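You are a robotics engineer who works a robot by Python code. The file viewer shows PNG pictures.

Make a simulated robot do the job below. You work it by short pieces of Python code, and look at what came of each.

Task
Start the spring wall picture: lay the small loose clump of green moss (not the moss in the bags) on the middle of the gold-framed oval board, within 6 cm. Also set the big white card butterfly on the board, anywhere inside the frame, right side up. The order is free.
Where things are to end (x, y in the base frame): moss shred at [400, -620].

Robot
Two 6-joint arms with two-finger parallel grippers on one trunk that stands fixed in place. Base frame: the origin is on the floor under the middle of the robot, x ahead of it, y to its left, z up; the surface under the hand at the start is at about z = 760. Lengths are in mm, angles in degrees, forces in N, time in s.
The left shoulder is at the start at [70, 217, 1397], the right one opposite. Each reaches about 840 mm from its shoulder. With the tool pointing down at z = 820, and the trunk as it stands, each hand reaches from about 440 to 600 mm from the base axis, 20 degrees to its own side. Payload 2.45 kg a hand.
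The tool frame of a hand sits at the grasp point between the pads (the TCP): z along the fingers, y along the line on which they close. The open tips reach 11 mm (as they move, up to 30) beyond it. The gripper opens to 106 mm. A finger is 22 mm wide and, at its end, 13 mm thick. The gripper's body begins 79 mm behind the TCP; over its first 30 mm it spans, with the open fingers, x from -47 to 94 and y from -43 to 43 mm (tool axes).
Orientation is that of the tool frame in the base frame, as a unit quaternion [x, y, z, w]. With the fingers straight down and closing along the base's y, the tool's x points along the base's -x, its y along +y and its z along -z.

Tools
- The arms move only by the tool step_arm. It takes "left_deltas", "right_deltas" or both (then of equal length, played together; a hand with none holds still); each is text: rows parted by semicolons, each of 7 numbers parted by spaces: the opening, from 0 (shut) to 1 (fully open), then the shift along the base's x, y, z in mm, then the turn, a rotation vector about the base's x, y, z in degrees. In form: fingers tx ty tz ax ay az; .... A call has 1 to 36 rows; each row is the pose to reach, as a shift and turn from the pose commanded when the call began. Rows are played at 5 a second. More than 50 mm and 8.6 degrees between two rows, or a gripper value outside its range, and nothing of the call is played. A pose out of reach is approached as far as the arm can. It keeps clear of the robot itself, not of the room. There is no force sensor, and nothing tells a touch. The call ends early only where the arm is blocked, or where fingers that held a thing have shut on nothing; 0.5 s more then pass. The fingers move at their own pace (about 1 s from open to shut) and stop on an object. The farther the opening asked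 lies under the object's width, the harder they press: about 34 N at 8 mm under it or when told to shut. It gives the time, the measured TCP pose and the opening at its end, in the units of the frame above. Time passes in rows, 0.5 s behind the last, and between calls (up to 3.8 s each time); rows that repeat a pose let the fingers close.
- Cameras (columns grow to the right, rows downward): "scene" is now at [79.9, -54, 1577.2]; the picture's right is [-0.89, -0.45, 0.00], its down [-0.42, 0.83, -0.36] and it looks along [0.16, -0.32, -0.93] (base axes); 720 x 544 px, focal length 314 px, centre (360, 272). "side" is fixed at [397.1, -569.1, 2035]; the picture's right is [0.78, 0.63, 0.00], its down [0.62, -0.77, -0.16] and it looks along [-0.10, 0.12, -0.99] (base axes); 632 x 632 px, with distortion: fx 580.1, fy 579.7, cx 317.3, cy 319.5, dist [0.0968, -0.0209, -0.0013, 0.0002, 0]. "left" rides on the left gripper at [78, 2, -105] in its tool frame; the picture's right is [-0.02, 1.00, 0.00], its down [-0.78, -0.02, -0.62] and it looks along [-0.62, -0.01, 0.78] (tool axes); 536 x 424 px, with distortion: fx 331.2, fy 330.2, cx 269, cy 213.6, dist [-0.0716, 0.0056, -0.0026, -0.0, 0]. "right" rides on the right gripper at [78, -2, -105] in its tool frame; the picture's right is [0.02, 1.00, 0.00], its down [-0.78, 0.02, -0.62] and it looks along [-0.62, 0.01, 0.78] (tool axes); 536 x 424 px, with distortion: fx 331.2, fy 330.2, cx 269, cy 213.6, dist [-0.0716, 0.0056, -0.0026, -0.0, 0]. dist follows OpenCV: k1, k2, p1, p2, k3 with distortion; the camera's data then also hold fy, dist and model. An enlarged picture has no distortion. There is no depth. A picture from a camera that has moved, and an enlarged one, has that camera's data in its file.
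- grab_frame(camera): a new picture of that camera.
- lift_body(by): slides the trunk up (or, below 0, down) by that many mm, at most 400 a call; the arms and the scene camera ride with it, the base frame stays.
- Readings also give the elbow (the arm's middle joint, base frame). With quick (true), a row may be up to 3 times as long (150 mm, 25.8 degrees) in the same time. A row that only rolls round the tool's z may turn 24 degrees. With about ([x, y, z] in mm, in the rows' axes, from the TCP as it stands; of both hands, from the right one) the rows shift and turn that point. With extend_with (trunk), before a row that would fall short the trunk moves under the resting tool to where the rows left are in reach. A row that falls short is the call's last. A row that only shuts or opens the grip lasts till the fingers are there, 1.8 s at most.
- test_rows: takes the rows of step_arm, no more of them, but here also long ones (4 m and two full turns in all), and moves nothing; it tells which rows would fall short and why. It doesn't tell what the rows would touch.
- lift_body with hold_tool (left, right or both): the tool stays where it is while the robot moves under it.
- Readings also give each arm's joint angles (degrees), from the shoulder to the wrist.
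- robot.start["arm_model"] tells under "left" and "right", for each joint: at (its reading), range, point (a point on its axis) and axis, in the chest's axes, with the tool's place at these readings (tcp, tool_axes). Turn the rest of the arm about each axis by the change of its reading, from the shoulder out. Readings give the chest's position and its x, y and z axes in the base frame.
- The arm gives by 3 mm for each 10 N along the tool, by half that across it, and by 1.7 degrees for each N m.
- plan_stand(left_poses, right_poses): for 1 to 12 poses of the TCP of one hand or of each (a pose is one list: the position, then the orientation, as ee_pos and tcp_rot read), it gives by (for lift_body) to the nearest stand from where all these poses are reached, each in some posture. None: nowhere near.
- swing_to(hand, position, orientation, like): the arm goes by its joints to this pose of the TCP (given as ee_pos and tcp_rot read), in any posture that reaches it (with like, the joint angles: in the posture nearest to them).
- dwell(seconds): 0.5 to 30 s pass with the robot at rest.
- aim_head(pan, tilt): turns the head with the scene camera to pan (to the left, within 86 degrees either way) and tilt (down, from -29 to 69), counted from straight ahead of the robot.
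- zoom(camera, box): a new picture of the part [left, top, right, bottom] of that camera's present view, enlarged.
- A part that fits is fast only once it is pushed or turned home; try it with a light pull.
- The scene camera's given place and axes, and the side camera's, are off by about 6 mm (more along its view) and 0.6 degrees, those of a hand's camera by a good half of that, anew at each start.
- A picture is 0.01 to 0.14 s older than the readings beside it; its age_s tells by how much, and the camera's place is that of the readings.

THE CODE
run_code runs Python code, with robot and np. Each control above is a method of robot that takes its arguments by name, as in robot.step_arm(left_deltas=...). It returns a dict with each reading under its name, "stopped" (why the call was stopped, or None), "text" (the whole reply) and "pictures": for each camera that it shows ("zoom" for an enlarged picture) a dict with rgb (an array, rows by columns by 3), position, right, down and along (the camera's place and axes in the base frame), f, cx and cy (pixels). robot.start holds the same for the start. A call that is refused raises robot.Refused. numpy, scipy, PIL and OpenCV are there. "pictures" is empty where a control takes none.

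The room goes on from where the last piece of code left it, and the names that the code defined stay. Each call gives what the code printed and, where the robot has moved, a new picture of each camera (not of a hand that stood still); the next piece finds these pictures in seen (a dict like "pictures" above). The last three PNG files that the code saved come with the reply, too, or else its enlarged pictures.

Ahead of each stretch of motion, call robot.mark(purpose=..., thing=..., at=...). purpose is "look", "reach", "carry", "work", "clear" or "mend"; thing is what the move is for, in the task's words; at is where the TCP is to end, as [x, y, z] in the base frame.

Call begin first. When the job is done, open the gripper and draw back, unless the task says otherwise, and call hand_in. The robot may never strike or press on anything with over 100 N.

Request:
begin()

```text
The code runs in /workdir/runs/start0.
t: 0.0
left_ee_pos: [531.4, 215.9, 988.6]
left_tcp_rot: [0.001, 1.0, 0.0, -0.001]
left_finger_gap: 106.3
left_joint angles: [23.1, 0.1, 0.0, 85.2, 0.1, -108.2, 0.0]
left_elbow: [213.0, 218.2, 1136.4]
right_ee_pos: [371.2, -479.4, 988.9]
right_tcp_rot: [0.0, 1.0, 0.001, -0.002]
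right_finger_gap: 106.2
right_joint angles: [-26.1, 81.6, 0.0, 101.3, 76.4, -66.0, 12.3]
right_elbow: [75.5, -510.1, 1344.7]
trunk travel left (down, up): [-870.0, 70.0]
chest position: [3.3, -1.7, 1397.1]
chest axes: [[1.0, 0.0, -0.0025], [0.0, 1.0, 0.0013], [0.0025, -0.0013, 1.0]]
head pan, tilt: [-63.5, 68.8]
at 0 s; pictures: scene, right, left, side
```

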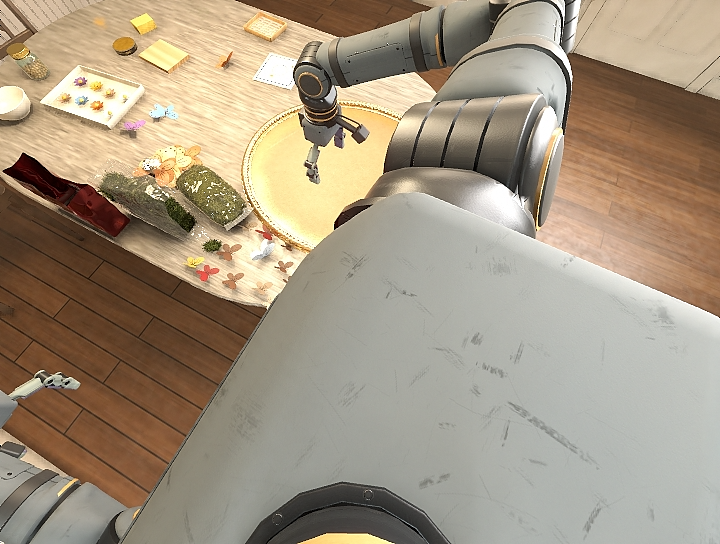

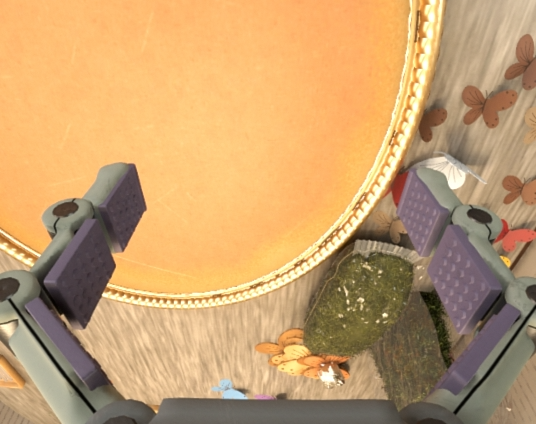

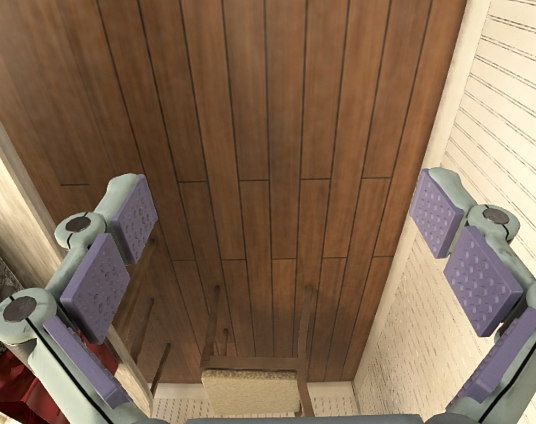

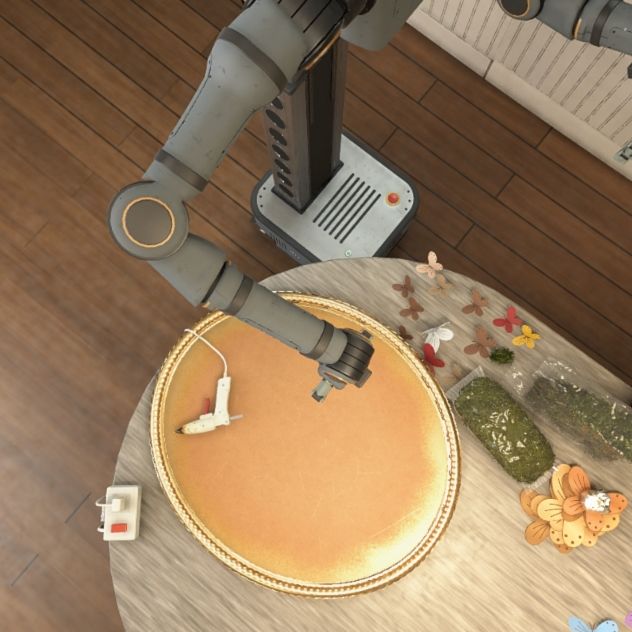

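```python
from PIL import Image
print(robot.start.keys())
for k,p in robot.start['pictures'].items():
    print(k,{a:b for a,b in p.items() if a!='rgb'})
z1=robot.zoom(camera='side',box=[400,280,540,400])
z2=robot.zoom(camera='scene',box=[180,200,320,310])
z3=robot.zoom(camera='right',box=[390,110,530,240])
for i,z in enumerate([z1,z2,z3]):
    p=z['pictures']['zoom']; print({a:b for a,b in p.items() if a!='rgb'},p['rgb'].shape)
    Image.fromarray(p['rgb']).save(f'z{i}.png')
print(robot.start['arm_model'])
```

```text
dict_keys(['stopped', 'text', 't', 'left_ee_pos', 'left_tcp_rot', 'left_finger_gap', 'left_joint angles', 'left_elbow', 'right_ee_pos', 'right_tcp_rot', 'right_finger_gap', 'right_joint angles', 'right_elbow', 'trunk travel left (down, up)', 'chest position', 'chest axes', 'head pan, tilt', 'pictures', 'arm_model'])
scene {'position': array([  79.9,  -54. , 1577.2]), 'right': array([-0.8948, -0.4465,  0.0016]), 'down': array([-0.4171,  0.8344, -0.3603]), 'along': array([ 0.1595, -0.323 , -0.9329]), 'f': 313.7, 'cx': 360.0, 'cy': 272.0, 'age_s': 0.027}
right {'position': array([ 294.2, -480.1, 1094.4]), 'right': array([-0.023 ,  0.9998,  0.0012]), 'down': array([0.783 , 0.0173, 0.6217]), 'along': array([ 0.6216,  0.0152, -0.7832]), 'f': 331.2, 'cx': 269.0, 'cy': 213.6, 'fy': 330.2, 'dist': array([-0.0716,  0.0056, -0.0026, -0.    ,  0.    ]), 'model': 'radial', 'age_s': 0.054}
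left {'position': array([ 452.2,  216.5, 1094.2]), 'right': array([2.070e-02, 9.998e-01, 6.000e-04]), 'down': array([ 0.7843, -0.0167,  0.6201]), 'along': array([ 0.62  , -0.0123, -0.7845]), 'f': 331.2, 'cx': 269.0, 'cy': 213.6, 'fy': 330.2, 'dist': array([-0.0716,  0.0056, -0.0026, -0.    ,  0.    ]), 'model': 'radial', 'age_s': 0.045}
side {'position': array([ 397.1, -569.1, 2035. ]), 'right': array([0.7783, 0.6278, 0.    ]), 'down': array([ 0.62  , -0.7686, -0.1578]), 'along': array([-0.0991,  0.1228, -0.9875]), 'f': 580.1, 'cx': 317.3, 'cy': 319.5, 'fy': 579.7, 'dist': array([ 0.0968, -0.0209, -0.0013,  0.0002,  0.    ]), 'model': 'radial', 'age_s': 0.055}
{'position': array([ 397.1, -569.1, 2035. ]), 'right': array([0.7783, 0.6278, 0.    ]), 'down': array([ 0.62  , -0.7686, -0.1578]), 'along': array([-0.0991,  0.1228, -0.9875]), 'f': 2670.4, 'cx': -379.3, 'cy': 221.7, 'age_s': 0.055} (632, 632, 3)
{'position': array([  79.9,  -54. , 1577.2]), 'right': array([-0.8948, -0.4465,  0.0016]), 'down': array([-0.4171,  0.8344, -0.3603]), 'along': array([ 0.1595, -0.323 , -0.9329]), 'f': 1551.3, 'cx': 904.0, 'cy': 356.1, 'age_s': 0.027} (544, 720, 3)
{'position': array([ 294.2, -480.1, 1094.4]), 'right': array([-0.023 ,  0.9998,  0.0012]), 'down': array([0.783 , 0.0173, 0.6217]), 'along': array([ 0.6216,  0.0152, -0.7832]), 'f': 1015.5, 'cx': -341.6, 'cy': 333.9, 'age_s': 0.054} (421, 536, 3)
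{'left': {'at': [23.07, 0.05, 0.0, 85.2, 0.07, -108.19, 0.0], 'range': [[-66.0, 170.0], [-23.0, 147.0], [0.0, 0.0], [2.0, 144.0], [-164.0, 164.0], [-115.0, 55.0], [-172.0, 172.0]], 'point': [[66.5, 149.5, 0.4], [66.5, 218.5, 0.3], [101.7, 218.5, -81.7], [211.0, 218.4, -261.5], [318.2, 218.5, -257.0], [526.2, 218.6, -187.8], [526.5, 218.5, -242.8]], 'axis': [[0.0, -1.0, 0.0013], [0.9191, 0.0005, 0.3941], [0.0, 0.0, 0.0], [0.0004, -1.0, 0.0004], [-0.9488, -0.0005, -0.3159], [0.0, -1.0, 0.0015], [-0.0038, 0.0015, 1.0]], 'slides': [False, False, False, False, False, False, False], 'tcp': [527.1, 218.2, -404.8], 'tool_axes': [[-1.0, 0.0, -0.0038], [0.0, 1.0, -0.0015], [0.0038, -0.0015, -1.0]]}, 'right': {'at': [-26.07, 81.59, 0.0, 101.32, 76.37, -66.04, 12.27], 'range': [[-66.0, 170.0], [-23.0, 147.0], [0.0, 0.0], [2.0, 144.0], [-164.0, 164.0], [-115.0, 55.0], [-172.0, 172.0]], 'point': [[66.5, -145.9, 0.8], [66.5, -214.9, 0.9], [60.8, -303.2, -10.7], [74.1, -509.4, -50.8], [169.8, -518.1, -98.7], [365.8, -475.6, -187.1], [366.0, -475.7, -242.1]], 'axis': [[0.0, -1.0, 0.0013], [-0.8993, 0.0006, 0.4373], [0.0, 0.0, 0.0], [0.4326, -0.1451, 0.8898], [0.8944, 0.1936, -0.4032], [0.2125, -0.9772, 0.0022], [0.0036, -0.0014, -1.0]], 'slides': [False, False, False, False, False, False, False], 'tcp': [366.6, -475.9, -404.1], 'tool_axes': [[-1.0, -0.0001, -0.0036], [-0.0001, 1.0, -0.0014], [0.0036, -0.0014, -1.0]]}}
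at 0 s; pictures: z0.png, z1.png, z2.png
```

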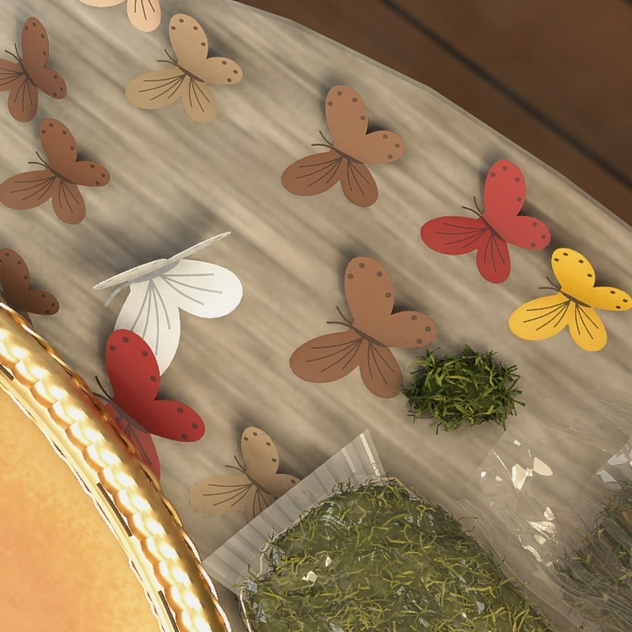

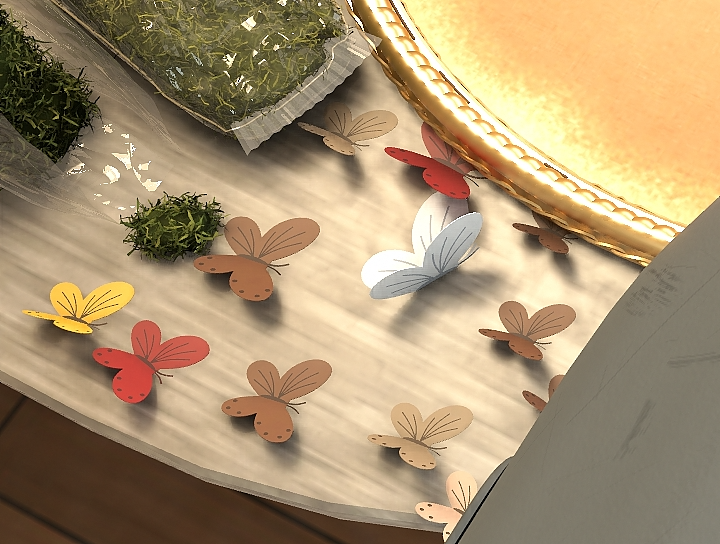

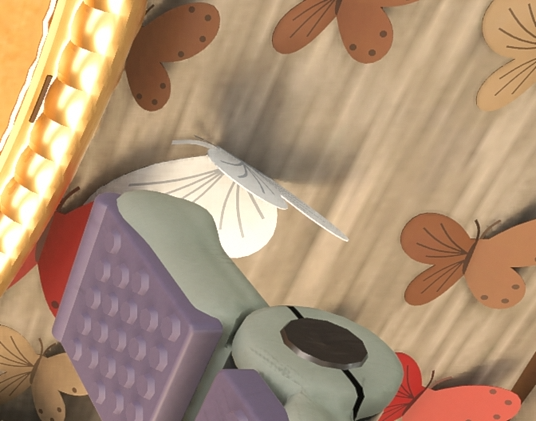

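```python
import cv2
def Z(cam,box,name):
    p=robot.zoom(camera=cam,box=box)['pictures']['zoom']
    Image.fromarray(p['rgb']).save(name+'.png'); return p
a=Z('side',[510,440,632,562],'a')
b=Z('scene',[0,0,320,240],'b')
c=Z('scene',[110,120,230,210],'c')
```

```text
at 0 s; pictures: a.png, b.png, c.png
```

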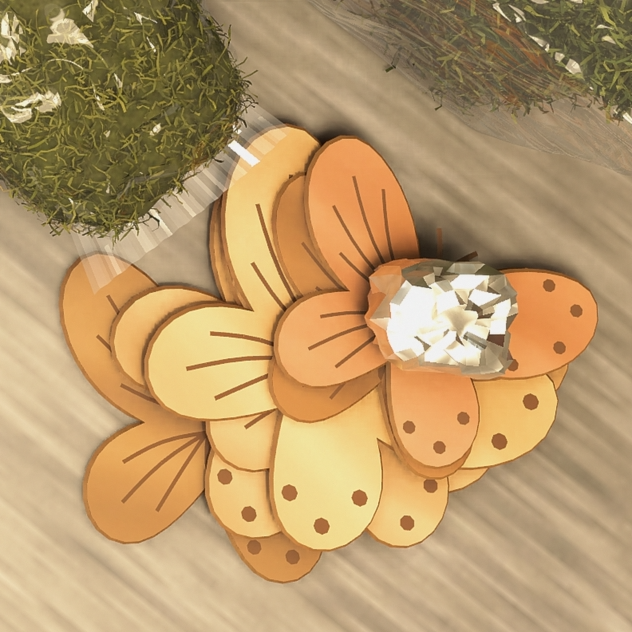

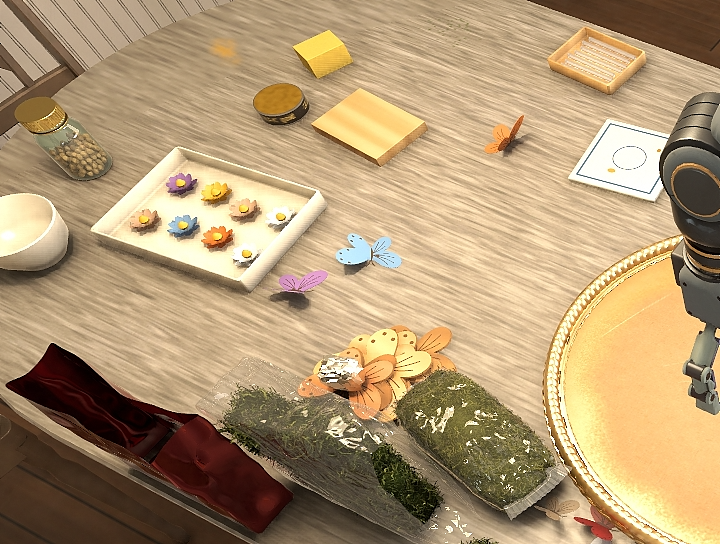

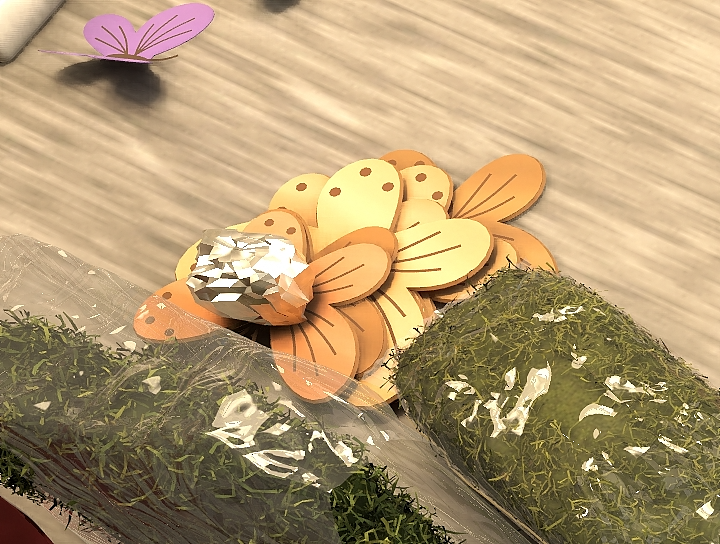

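```python
bs=Z('side',[410,305,466,361],'bs')
bc=Z('scene',[238,228,290,268],'bc')
br=Z('right',[405,135,500,210],'br')
for p in (bs,bc,br): print({a:b for a,b in p.items() if a!='rgb'},p['rgb'].shape)
```

```text
{'position': array([ 397.1, -569.1, 2035. ]), 'right': array([0.7783, 0.6278, 0.    ]), 'down': array([ 0.62  , -0.7686, -0.1578]), 'along': array([-0.0991,  0.1228, -0.9875]), 'f': 6553.2, 'cx': -1040.6, 'cy': 163.5, 'age_s': 0.055} (632, 632, 3)
{'position': array([  79.9,  -54. , 1577.2]), 'right': array([-0.8948, -0.4465,  0.0016]), 'down': array([-0.4171,  0.8344, -0.3603]), 'along': array([ 0.1595, -0.323 , -0.9329]), 'f': 4266.2, 'cx': 1665.6, 'cy': 598.4, 'age_s': 0.027} (544, 720, 3)
{'position': array([ 294.2, -480.1, 1094.4]), 'right': array([-0.023 ,  0.9998,  0.0012]), 'down': array([0.783 , 0.0173, 0.6217]), 'along': array([ 0.6216,  0.0152, -0.7832]), 'f': 1730.4, 'cx': -719.6, 'cy': 431.9, 'age_s': 0.054} (421, 536, 3)
at 0 s; pictures: bs.png, bc.png, br.png
```

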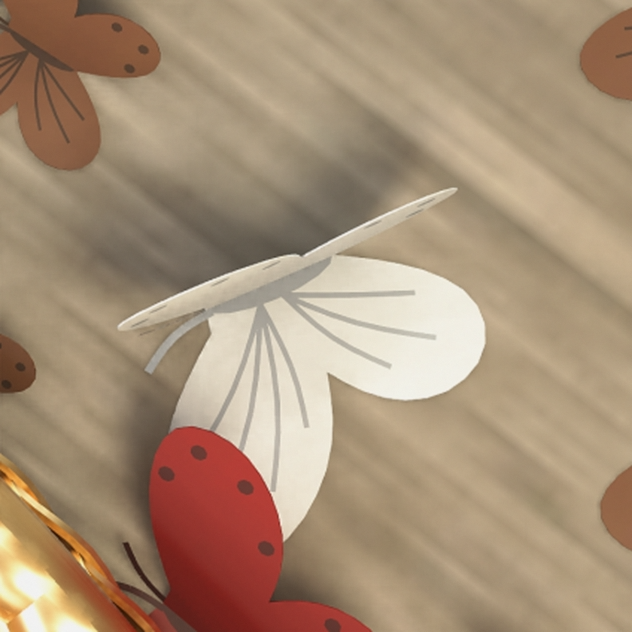

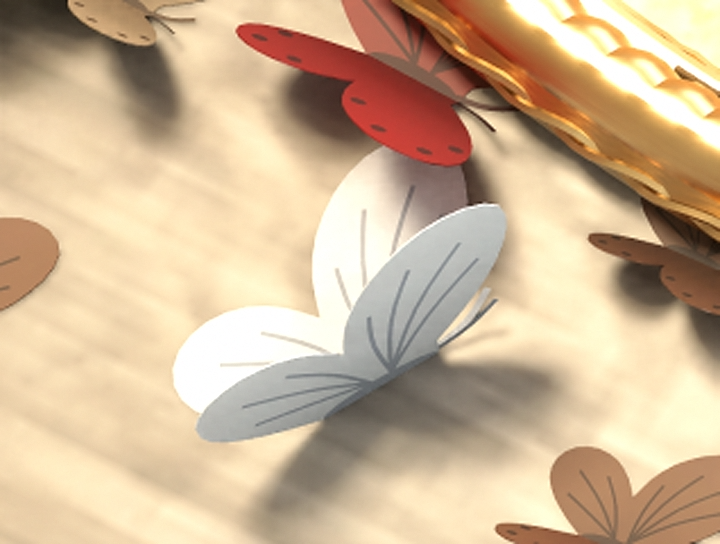

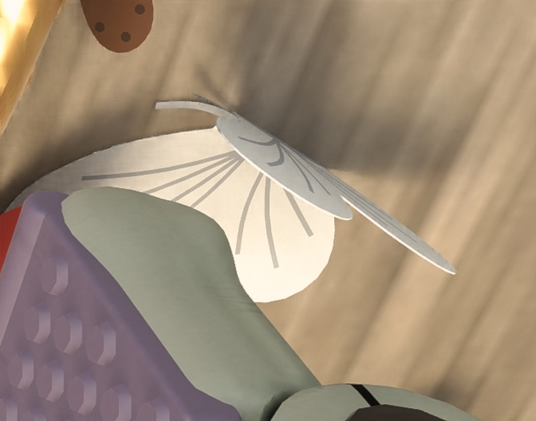

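```python
def ray(p,uv):
    u,v=uv
    if 'dist' in p:
        K=np.array([[p['f'],0,p['cx']],[0,p.get('fy',p['f']),p['cy']],[0,0,1]])
        x,y=cv2.undistortPoints(np.array([[[u,v]]],float),K,np.array(p['dist']))[0,0]
    else:
        x,y=(u-p['cx'])/p['f'],(v-p['cy'])/p['f']
    d=x*p['right']+y*p['down']+p['along']
    return np.array(p['position'],float),d/np.linalg.norm(d)
def onz(p,uv,z):
    o,d=ray(p,uv); return o+d*(z-o[2])/d[2]
def tri(*obs):
    A=np.zeros((3,3));b=np.zeros(3);rs=[]
    for p,uv in obs:
        o,d=ray(p,uv);M=np.eye(3)-np.outer(d,d);A+=M;b+=M@o;rs.append((o,M))
    X=np.linalg.solve(A,b)
    return X.round(1),[round(float(np.linalg.norm(M@(X-o))),1) for o,M in rs]
def proj(p,X):
    X=np.atleast_2d(X)-p['position']
    c=np.stack([X@p['right'],X@p['down'],X@p['along']],1)
    K=np.array([[p['f'],0,p['cx']],[0,p.get('fy',p['f']),p['cy']],[0,0,1]])
    return cv2.projectPoints(c,np.zeros(3),np.zeros(3),K,np.array(p.get('dist',np.zeros(5))))[0][:,0]
print('hind tip',tri((bs,(457,189)),(bc,(198,430)),(br,(455,272))))
print('antenna',tri((bs,(148,372)),(bc,(489,289)),(br,(156,105))))
print('flat notch',tri((bs,(328,373)),(bc,(319,316))))
print('raised notch',tri((bs,(303,257)),(bc,(343,354))))
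print('body rear',tri((bs,(332,258)),(bc,(325,418))))
print('body front',tri((bs,(210,310)),(bc,(440,348)),(br,(228,118))))
print('fore tip',tri((bs,(125,325)),(bc,(500,210))))
print('flat hind vein',tri((bs,(390,366)),(bc,(262,334)),(br,(238,254))))
print('flat hind vein2',tri((bs,(435,337)),(bc,(220,365)),(br,(276,267))))
print('flat fore vein',tri((bs,(307,427)),(bc,(336,268)),(br,(188,206))))
ms=Z('side',[478,333,526,381],'ms')
mc=Z('scene',[190,228,236,263],'mc')
bd=Z('side',[140,280,470,610],'bd')
```

```text
hind tip (array([ 496.1, -229.5,  783.7]), [7.1, 1.6, 7.1])
antenna (array([ 473.4, -290. ,  755.3]), [6.4, 1.9, 7.1])
flat notch (array([ 506.1, -270.9,  749.1]), [1.5, 1.5])
raised notch (array([ 486.8, -260.5,  769.1]), [1.3, 1.3])
body rear (array([ 492.9, -251.8,  747.5]), [1.4, 1.4])
body front (array([ 475.3, -273.4,  756.2]), [5.9, 1.4, 6.6])
fore tip (array([ 466.5, -297.3,  787.8]), [0.9, 0.9])
flat hind vein (array([ 509.7, -259.3,  757. ]), [6.5, 1.9, 7.1])
flat hind vein2 (array([ 513.1, -249.3,  757.3]), [6.4, 2.2, 7.2])
flat fore vein (array([ 501.5, -277.8,  758. ]), [9.3, 3.8, 12.0])
at 0 s; pictures: ms.png, mc.png, bd.png
```

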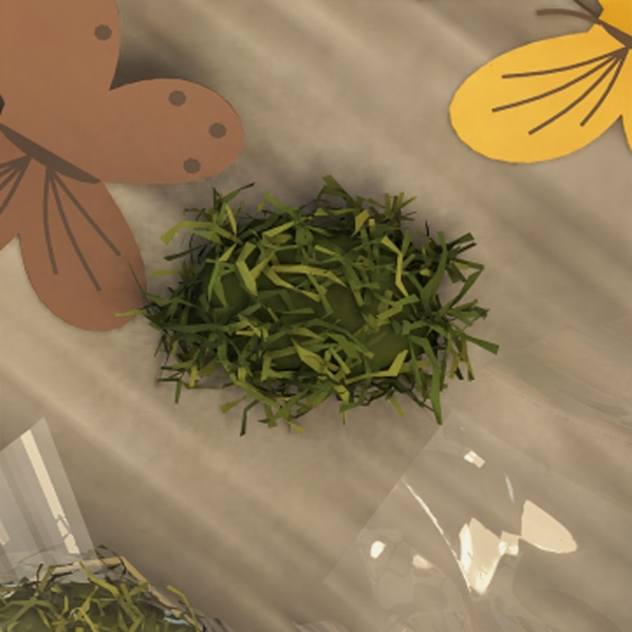

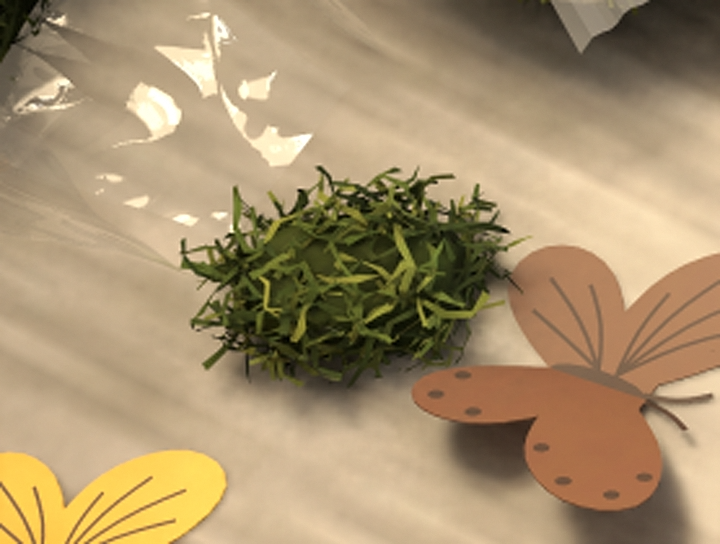

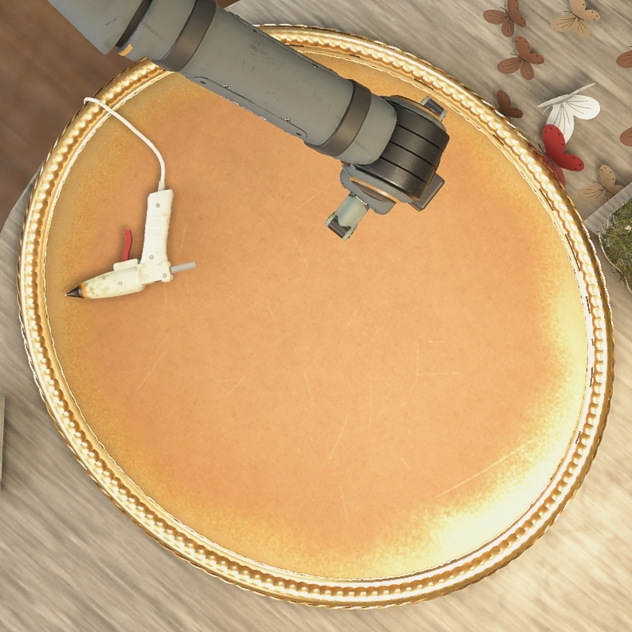

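```python
g1=Z('scene',[280,100,390,190],'g1')
g2=Z('right',[30,145,190,272],'g2')
g3=Z('right',[370,145,530,272],'g3')
for p in (g1,g2,g3): print({a:b for a,b in p.items() if a!='rgb'},p['rgb'].shape)
print('moss',tri((ms,(320,300)),(mc,(352,272))))
```

```text
{'position': array([  79.9,  -54. , 1577.2]), 'right': array([-0.8948, -0.4465,  0.0016]), 'down': array([-0.4171,  0.8344, -0.3603]), 'along': array([ 0.1595, -0.323 , -0.9329]), 'f': 1896.1, 'cx': 511.1, 'cy': 1039.6, 'age_s': 0.027} (544, 720, 3)
{'position': array([ 294.2, -480.1, 1094.4]), 'right': array([-0.023 ,  0.9998,  0.0012]), 'down': array([0.783 , 0.0173, 0.6217]), 'along': array([ 0.6216,  0.0152, -0.7832]), 'f': 1043.4, 'cx': 785.8, 'cy': 225.5, 'age_s': 0.054} (421, 536, 3)
{'position': array([ 294.2, -480.1, 1094.4]), 'right': array([-0.023 ,  0.9998,  0.0012]), 'down': array([0.783 , 0.0173, 0.6217]), 'along': array([ 0.6216,  0.0152, -0.7832]), 'f': 1026.1, 'cx': -315.2, 'cy': 225.0, 'age_s': 0.054} (421, 536, 3)
moss (array([ 633.9, -220. ,  763.1]), [1.0, 1.0])
at 0 s; pictures: g1.png, g2.png, g3.png
```

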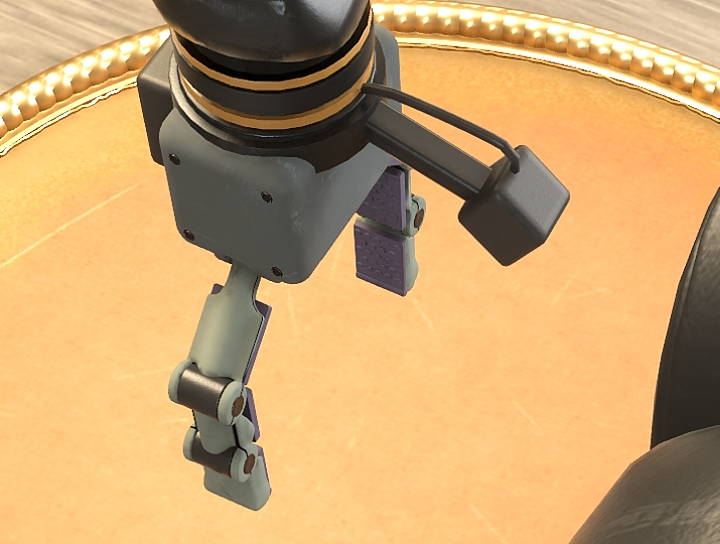

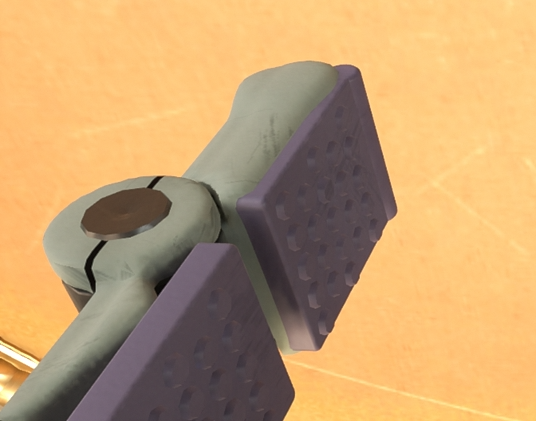

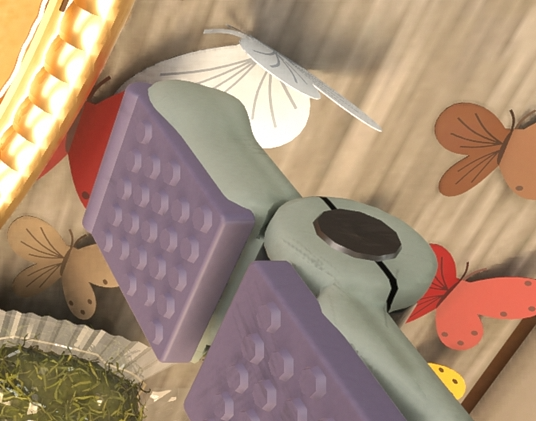

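```python
from scipy.spatial.transform import Rotation as R
S=robot.start
P0=np.array(S['right_ee_pos']);R0=R.from_quat(S['right_tcp_rot'])
def tool_ray(p,uv,P,Rr):
    o,d=ray(p,uv); return Rr.inv().apply(o-P),Rr.inv().apply(d)
def ony(p,uv,y,P=P0,Rr=R0):
    o,d=tool_ray(p,uv,P,Rr); return (o+d*(y-o[1])/d[1]).round(1)
for uv in [(359,68),(397,213),(320,350),(252,203)]: print('L',ony(g2,uv,-54))
for uv in [(126,84),(83,226),(162,361),(226,219)]: print('R',ony(g3,uv,54))
for uv in [(356,277),(404,295),(355,222),(403,236)]: print('scene far pad',ony(g1,uv,-54))
def rect(p,x0,x1,y0,y1,z,s=3):
    # picture: up = +x, left = +y
    xs=np.arange(x1,x0,-1/s);ys=np.arange(y1,y0,-1/s)
    X,Y=np.meshgrid(xs,ys,indexing='ij')
    Q=np.stack([X,Y,np.full_like(X,z)],-1)-p['position']
    w=Q@p['along'];x=Q@p['right']/w;y=Q@p['down']/w
    if 'dist' in p:
        k1,k2,p1,p2,k3=p['dist'];r2=x*x+y*y;f=1+k1*r2+k2*r2*r2
        x,y=x*f+2*p1*x*y+p2*(r2+2*x*x),y*f+p1*(r2+2*y*y)+2*p2*x*y
    im=cv2.remap(p['rgb'],(x*p['f']+p['cx']).astype('f4'),(y*p.get('fy',p['f'])+p['cy']).astype('f4'),cv2.INTER_LINEAR)
    return im
def grid(im,x0,x1,y0,y1,s=3,st=20):
    im=im.copy()
    for x in range(int(np.ceil(x0/st)*st),x1,st):
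        r=int((x1-x)*s);cv2.line(im,(0,r),(12,r),(0,0,255),1);cv2.putText(im,str(x),(14,r+4),0,0.35,(0,0,255),1)
        for y in range(int(np.ceil(y0/st)*st),y1,st): cv2.circle(im,(int((y1-y)*s),r),1,(0,0,255),-1)
    for y in range(int(np.ceil(y0/st)*st),y1,st):
        c=int((y1-y)*s);cv2.line(im,(c,0),(c,12),(0,0,255),1);cv2.putText(im,str(y),(c-18,24),0,0.35,(0,0,255),1)
    return im
A_s=robot.zoom(camera='side',box=[380,240,550,410])['pictures']['zoom']
A_c=robot.zoom(camera='scene',box=[170,205,310,310])['pictures']['zoom']
A_r=robot.zoom(camera='right',box=[340,30,536,290])['pictures']['zoom']
B=(380,700,-360,-120)
for n,p in (('rs',A_s),('rc',A_c),('rr',A_r)):
    Image.fromarray(grid(rect(p,*B,750),*B)).save(n+'.png')
```

```text
L [  8.  -54.   12.4]
L [-15.5 -54.   12.2]
L [-13.1 -54.  -17.5]
L [ 10.9 -54.  -19.9]
R [14.7 54.   1.9]
R [-6.2 54.   0.7]
R [ -3.8  54.  -26.1]
R [ 16.2  54.  -26.1]
scene far pad [-17.4 -54.   18.8]
scene far pad [  4.7 -54.   18.2]
scene far pad [-15.2 -54.  -11.4]
scene far pad [  6.2 -54.  -13.9]
at 0 s; pictures: rs.png, rc.png, rr.png
```

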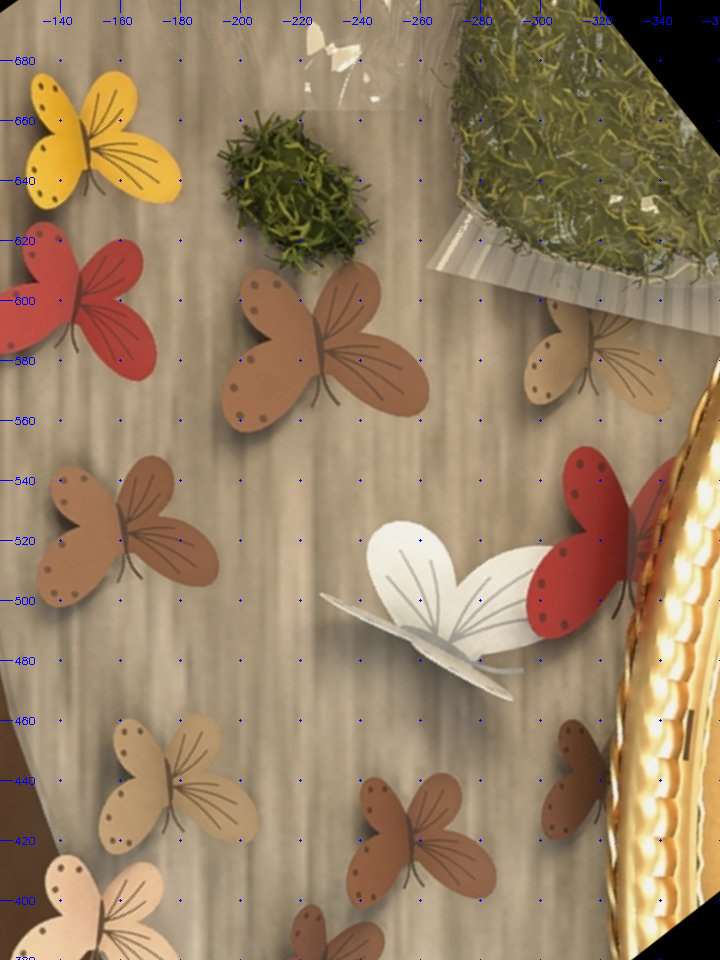

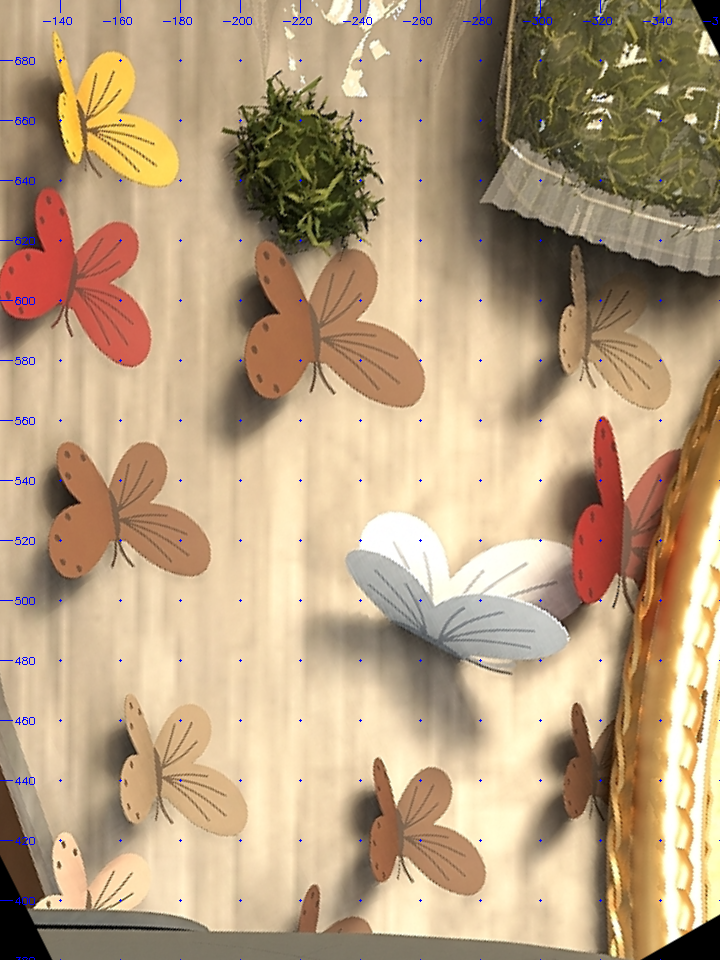

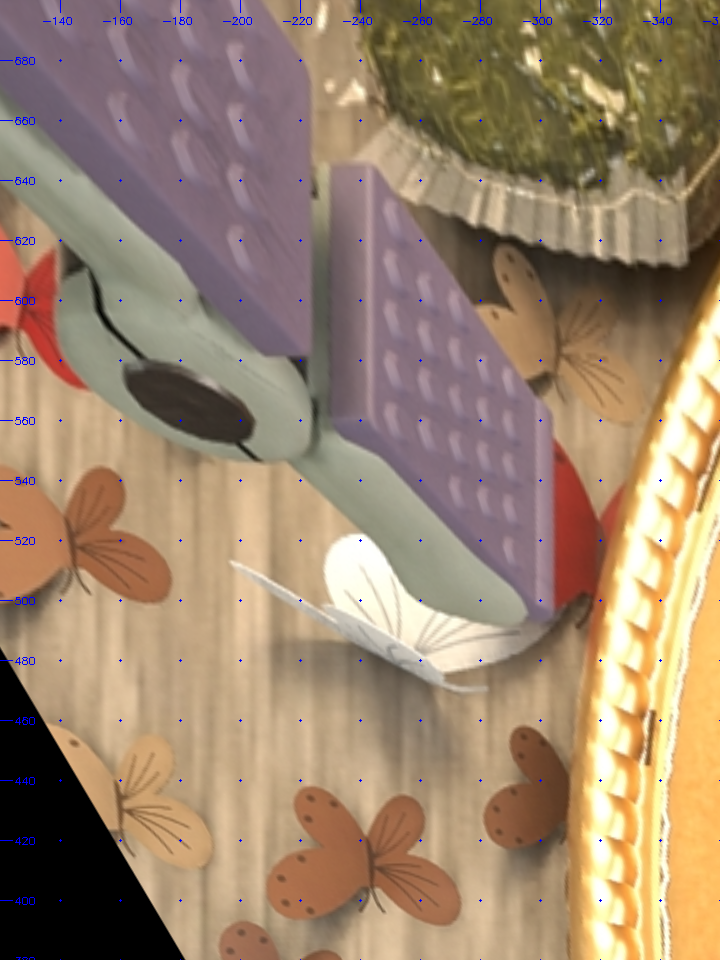

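```python
g4=Z('side',[300,370,350,420],'g4')
g5=Z('scene',[10,355,90,415],'g5')
B2=(740,1200,-700,-250)
F_s=robot.zoom(camera='side',box=[440,440,632,632])['pictures']['zoom']
F_c=robot.zoom(camera='scene',box=[100,85,260,205])['pictures']['zoom']
F_r=robot.zoom(camera='right',box=[195,290,365,424])['pictures']['zoom']
ims=[grid(rect(p,*B2,750,s=1.2),*B2,s=1.2,st=50) for p in (F_s,F_c,F_r)]
Image.fromarray(np.hstack(ims)).save('far.png'); print(ims[0].shape)
```

```text
(552, 540, 3)
at 0 s; pictures: g4.png, g5.png, far.png
```

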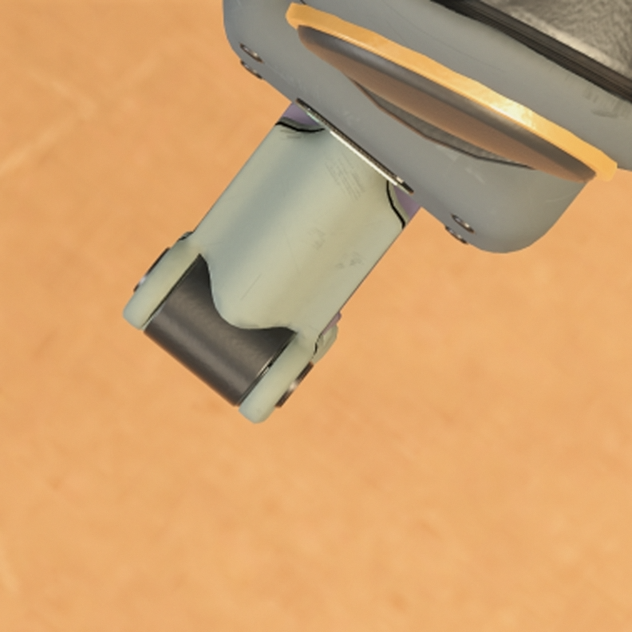

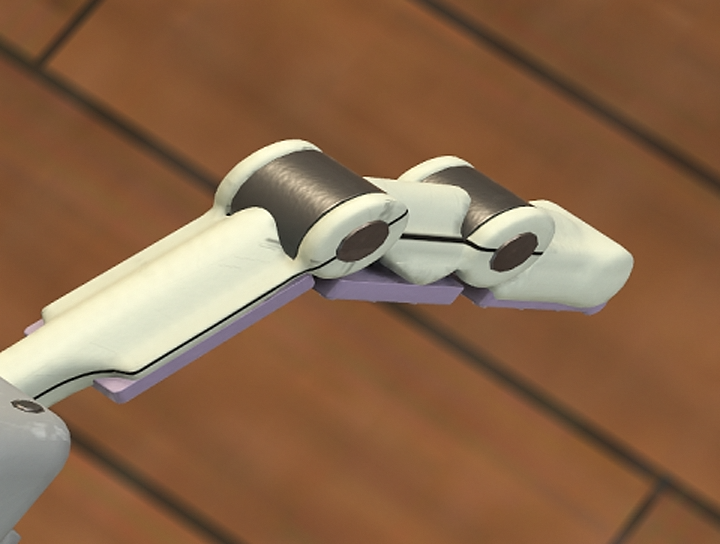

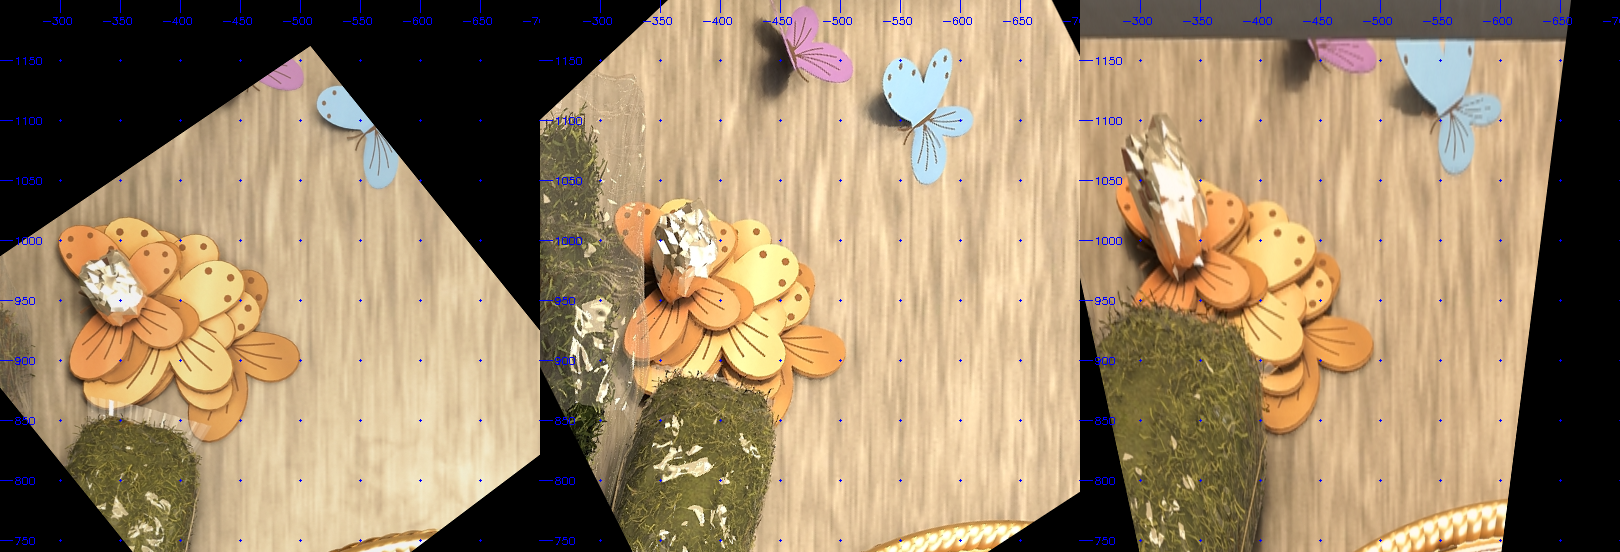

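```python
from scipy.optimize import least_squares
def r2uv(p,B,s,px,z=750):
    return tuple(proj(p,np.array([B[1]-px[1]/s,B[3]-px[0]/s,z]))[0])
def norm_xy(p,uv):
    o,d=ray(p,uv);w=d@p['along'];M=np.stack([p['right'],p['down'],p['along']],1)
    c=np.linalg.solve(M,d);return c[:2]/c[2]
CAMS=['side','scene','right','left']
def corr(p,e):
    M=R.from_matrix(np.stack([p['right'],p['down'],p['along']],1)).as_matrix()
    q=dict(p);q['position']=p['position']+M@e[:3]
    M2=M@R.from_rotvec(np.radians(e[3:])).as_matrix()
    q['right'],q['down'],q['along']=M2.T;return q
pts={} # name -> (flat?, [(cam,p,uv)])
def addrect(name,flat,B,s,lst):
    pts[name]=(flat,[(c,p,r2uv(p,B,s,px)) for c,p,px in lst if px])
for n,(a_,b_,c_) in dict(b1=((412,843),(402,835),(371,862)),b2=((171,787),(163,777),(121,805)),b3=((125,535),(119,521),(73,549)),b4=((593,343),(589,338),(560,353)),b5=((322,346),(318,335),None),b6=((90,149),(86,131),None)).items():
    addrect(n,True,B,3,[('side',A_s,a_),('scene',A_c,b_),('right',A_r,c_)])
for n,fl,(a_,b_,c_) in [('f1',True,((375,130),(385,123),(372,111))),('f2',True,((379,188),(386,184),(374,174))),('f3',False,((286,358),(292,353),(279,345))),('f4',True,((303,77),(312,69),(296,59)))]:
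    addrect(n,fl,B2,1.2,[('side',F_s,a_),('scene',F_c,b_),('right',F_r,c_)])
pts['hindtip']=(False,[('side',bs,(457,189)),('scene',bc,(198,430)),('right',br,(455,272))])
pts['v1']=(True,[('side',bs,(390,366)),('scene',bc,(262,334)),('right',br,(238,254))])
pts['v2']=(True,[('side',bs,(435,337)),('scene',bc,(220,365)),('right',br,(276,267))])
PL=np.array(S['left_ee_pos']);RL=R.from_quat(S['left_tcp_rot']);Lp=S['pictures']['left']
# gripper params g: xc,y2,z2,y1,z1,ypad,zpad0
def gpts(g):
    xc,y2,z2,y1,z1,yp,zb,xc1=g
    T=lambda v:P0+R0.apply(v);TL=lambda v:PL+RL.apply(v)
    return [('scene',g1,(238,404),T([xc1,y1,z1])),('scene',g1,(249,465),T([xc,y2,z2])),('scene',g1,(419,220),T([xc,-y2,z2])),
     ('right',g2,(125,212),T([xc,-y2,z2])),('right',g3,(357,231),T([xc,y2,z2])),
     ('scene',g5,(363,241),TL([xc1,-y1,z1])),('scene',g5,(515,252),TL([xc,-y2,z2])),
     ('left',Lp,(79,223),TL([xc,-y2,z2])),('left',Lp,(494,215),TL([xc,y2,z2])),('left',Lp,(19,308),TL([xc1,-y1,z1])),
     ('side',g4,(298,386),T([-xc1,-y1,z1])),('side',g4,(149,269),T([xc1,-y1,z1])),
     ('right',g2,(359,68),T([10.5,-yp,10.5])),('right',g2,(397,213),T([-10.5,-yp,10.5])),('right',g2,(320,350),T([-10.5,-yp,zb])),
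     ('right',g3,(126,84),T([10.5,yp,10.5])),('right',g3,(83,226),T([-10.5,yp,10.5])),('right',g3,(162,361),T([-10.5,yp,zb])),
     ('scene',g1,(356,277),T([-10.5,-yp,10.5])),('scene',g1,(404,295),T([10.5,-yp,10.5]))]
def BA(verbose=True):
    names=list(pts)
    X0=[tri(*[(p,uv) for c,p,uv in pts[n][1]])[0] for n in names]
    g0=[13,63,-25,65,-60,53.5,-19,14]
    x0=np.concatenate([np.zeros(24),g0,[750],np.ravel(X0)])
    cache={}
    def res1(E,c,p,uv,X,C):
        k=(id(p),uv)
        if k not in cache: cache[k]=norm_xy(p,uv)
        if id(p) not in C: C[id(p)]=corr(p,E[c])
        q=C[id(p)];d=X-q['position'];w=d@q['along']
        return np.array([d@q['right'],d@q['down']])-cache[k]*w
    def f(x,rep=False):
        E={c:x[6*i:6*i+6] for i,c in enumerate(CAMS)};r=[];C={}
        for c in CAMS:
            k=1 if c in('side','scene') else .55
            r+=list(E[c]/(k*np.array([3.5,3.5,6,.35,.35,.35])))
        g=x[24:32];zt=x[32];r.append((g[5]-53.6)/.6)
        for c,p,uv,X in gpts(g):
            e=res1(E,c,p,uv,X,C);r+=list(e/(0.4 if c in('right','left') else .8))
            if rep and np.abs(e).max()>1: print('g',c,uv,e.round(1))
        for i,n in enumerate(names):
            X=x[33+3*i:36+3*i]
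            if pts[n][0]: r.append((X[2]-zt)/.7)
            for c,p,uv in pts[n][1]:
                e=res1(E,c,p,uv,X,C);r+=list(e/.7)
                if rep and np.abs(e).max()>1: print(n,c,e.round(1))
        return np.array(r)
    s=least_squares(f,x0,loss='soft_l1',f_scale=2);x=s.x
    sd=np.sqrt(np.diag(np.linalg.inv(s.jac.T@s.jac)))
    E={c:x[6*i:6*i+6] for i,c in enumerate(CAMS)}
    if verbose:
        f(x,True)
        for i,c in enumerate(CAMS): print(c,E[c].round(2),sd[6*i:6*i+6].round(2))
        print('g',x[24:32].round(1),'zt',x[32].round(1),sd[32].round(1),'cost',s.cost)
        for i,n in enumerate(names): print(n,x[33+3*i:36+3*i].round(1),sd[33+3*i:36+3*i].round(1))
    return E,x[32]
E,zt=BA()
```

```text
side [-2.56 -0.93  0.11  0.34 -0.2  -0.01] [2.52 2.73 3.04 0.14 0.13 0.1 ]
scene [ 1.85 -0.9  -2.    0.19  0.57 -0.84] [2.05 1.53 1.28 0.1  0.15 0.07]
right [-2.29 -1.98  4.74  0.02 -0.16 -0.01] [0.39 0.36 0.96 0.09 0.14 0.08]
left [-4.41 -2.23  6.3   0.03 -0.07  0.09] [0.56 0.55 1.03 0.19 0.2  0.15]
g [ 12.5  65.8 -20.3  66.4 -53.3  53.7 -16.6  12.6] zt 759.1 1.4 cost 29.351192958932536
b1 [ 408.7 -257.1  759.3] [0.8 0.6 1.5]
b2 [ 426.9 -177.7  759.3] [0.9 0.7 1.5]
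b3 [ 509.8 -162.2  759.3] [1.  0.7 1.5]
b4 [ 572.9 -317.   758.7] [1.  0.7 1.5]
b5 [ 572.3 -227.4  759.1] [1.1 0.8 1.5]
b6 [ 637.5 -150.4  759. ] [1.2 0.8 1.6]
f1 [1073.7 -560.4  759.6] [2.4 1.6 1.5]
f2 [1026.  -562.9  758.8] [2.2 1.5 1.5]
f3 [ 885.5 -486.5  760.6] [1.9 1.2 1.6]
f4 [1117.4 -500.3  758.9] [2.5 1.6 1.6]
hindtip [ 488.8 -232.9  784.2] [0.9 0.7 1.6]
v1 [ 501.7 -262.8  759.1] [0.9 0.7 1.5]
v2 [ 505.2 -252.8  759. ] [0.9 0.7 1.5]
at 0 s; pictures: none, as the robot has not moved
```

```python
C=lambda c,p:corr(p,E[c])
print('moss',tri((C('side',ms),(320,303)),(C('scene',mc),(352,272))))
def Q(yaw): return (R.from_euler('z',yaw,degrees=True)*R.from_quat([0,1,0,0]))
def pose(p,yaw): return [float(v) for v in list(p)+list(Q(yaw).as_quat())]
poses=[pose([623,-221,790],39),pose([623,-221,860],39),pose([400,-620,800],20),pose([400,-620,870],20),pose([470,-280,800],62),pose([470,-280,880],62),pose([430,-490,810],62)]
print(robot.plan_stand(right_poses=poses)['text'])
for p in poses: print(p[:3],robot.plan_stand(right_poses=[p])['text'])
cb=C('side',bd)
for uv in [(47,290),(340,579),(589,370),(320,52),(160,240),(70,293),(195,265)]: print(uv,onz(cb,uv,775).round(0))
```

```text
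moss (array([ 621.1, -220.6,  767.8]), [0.7, 0.7])
by: None
[623.0, -221.0, 790.0] by: -300.0
[623.0, -221.0, 860.0] by: -200.0
[400.0, -620.0, 800.0] by: -300.0
[400.0, -620.0, 870.0] by: -200.0
[470.0, -280.0, 800.0] by: -100.0
[470.0, -280.0, 880.0] by: -100.0
[430.0, -490.0, 810.0] by: -200.0
(47, 290) [ 157. -797.  775.]
(340, 579) [ 599. -828.  775.]
(589, 370) [ 675. -489.  775.]
(320, 52) [ 223. -399.  775.]
(160, 240) [ 219. -677.  775.]
(70, 293) [ 179. -784.  775.]
(195, 265) [ 267. -673.  775.]
at 0 s; pictures: scene, side
```

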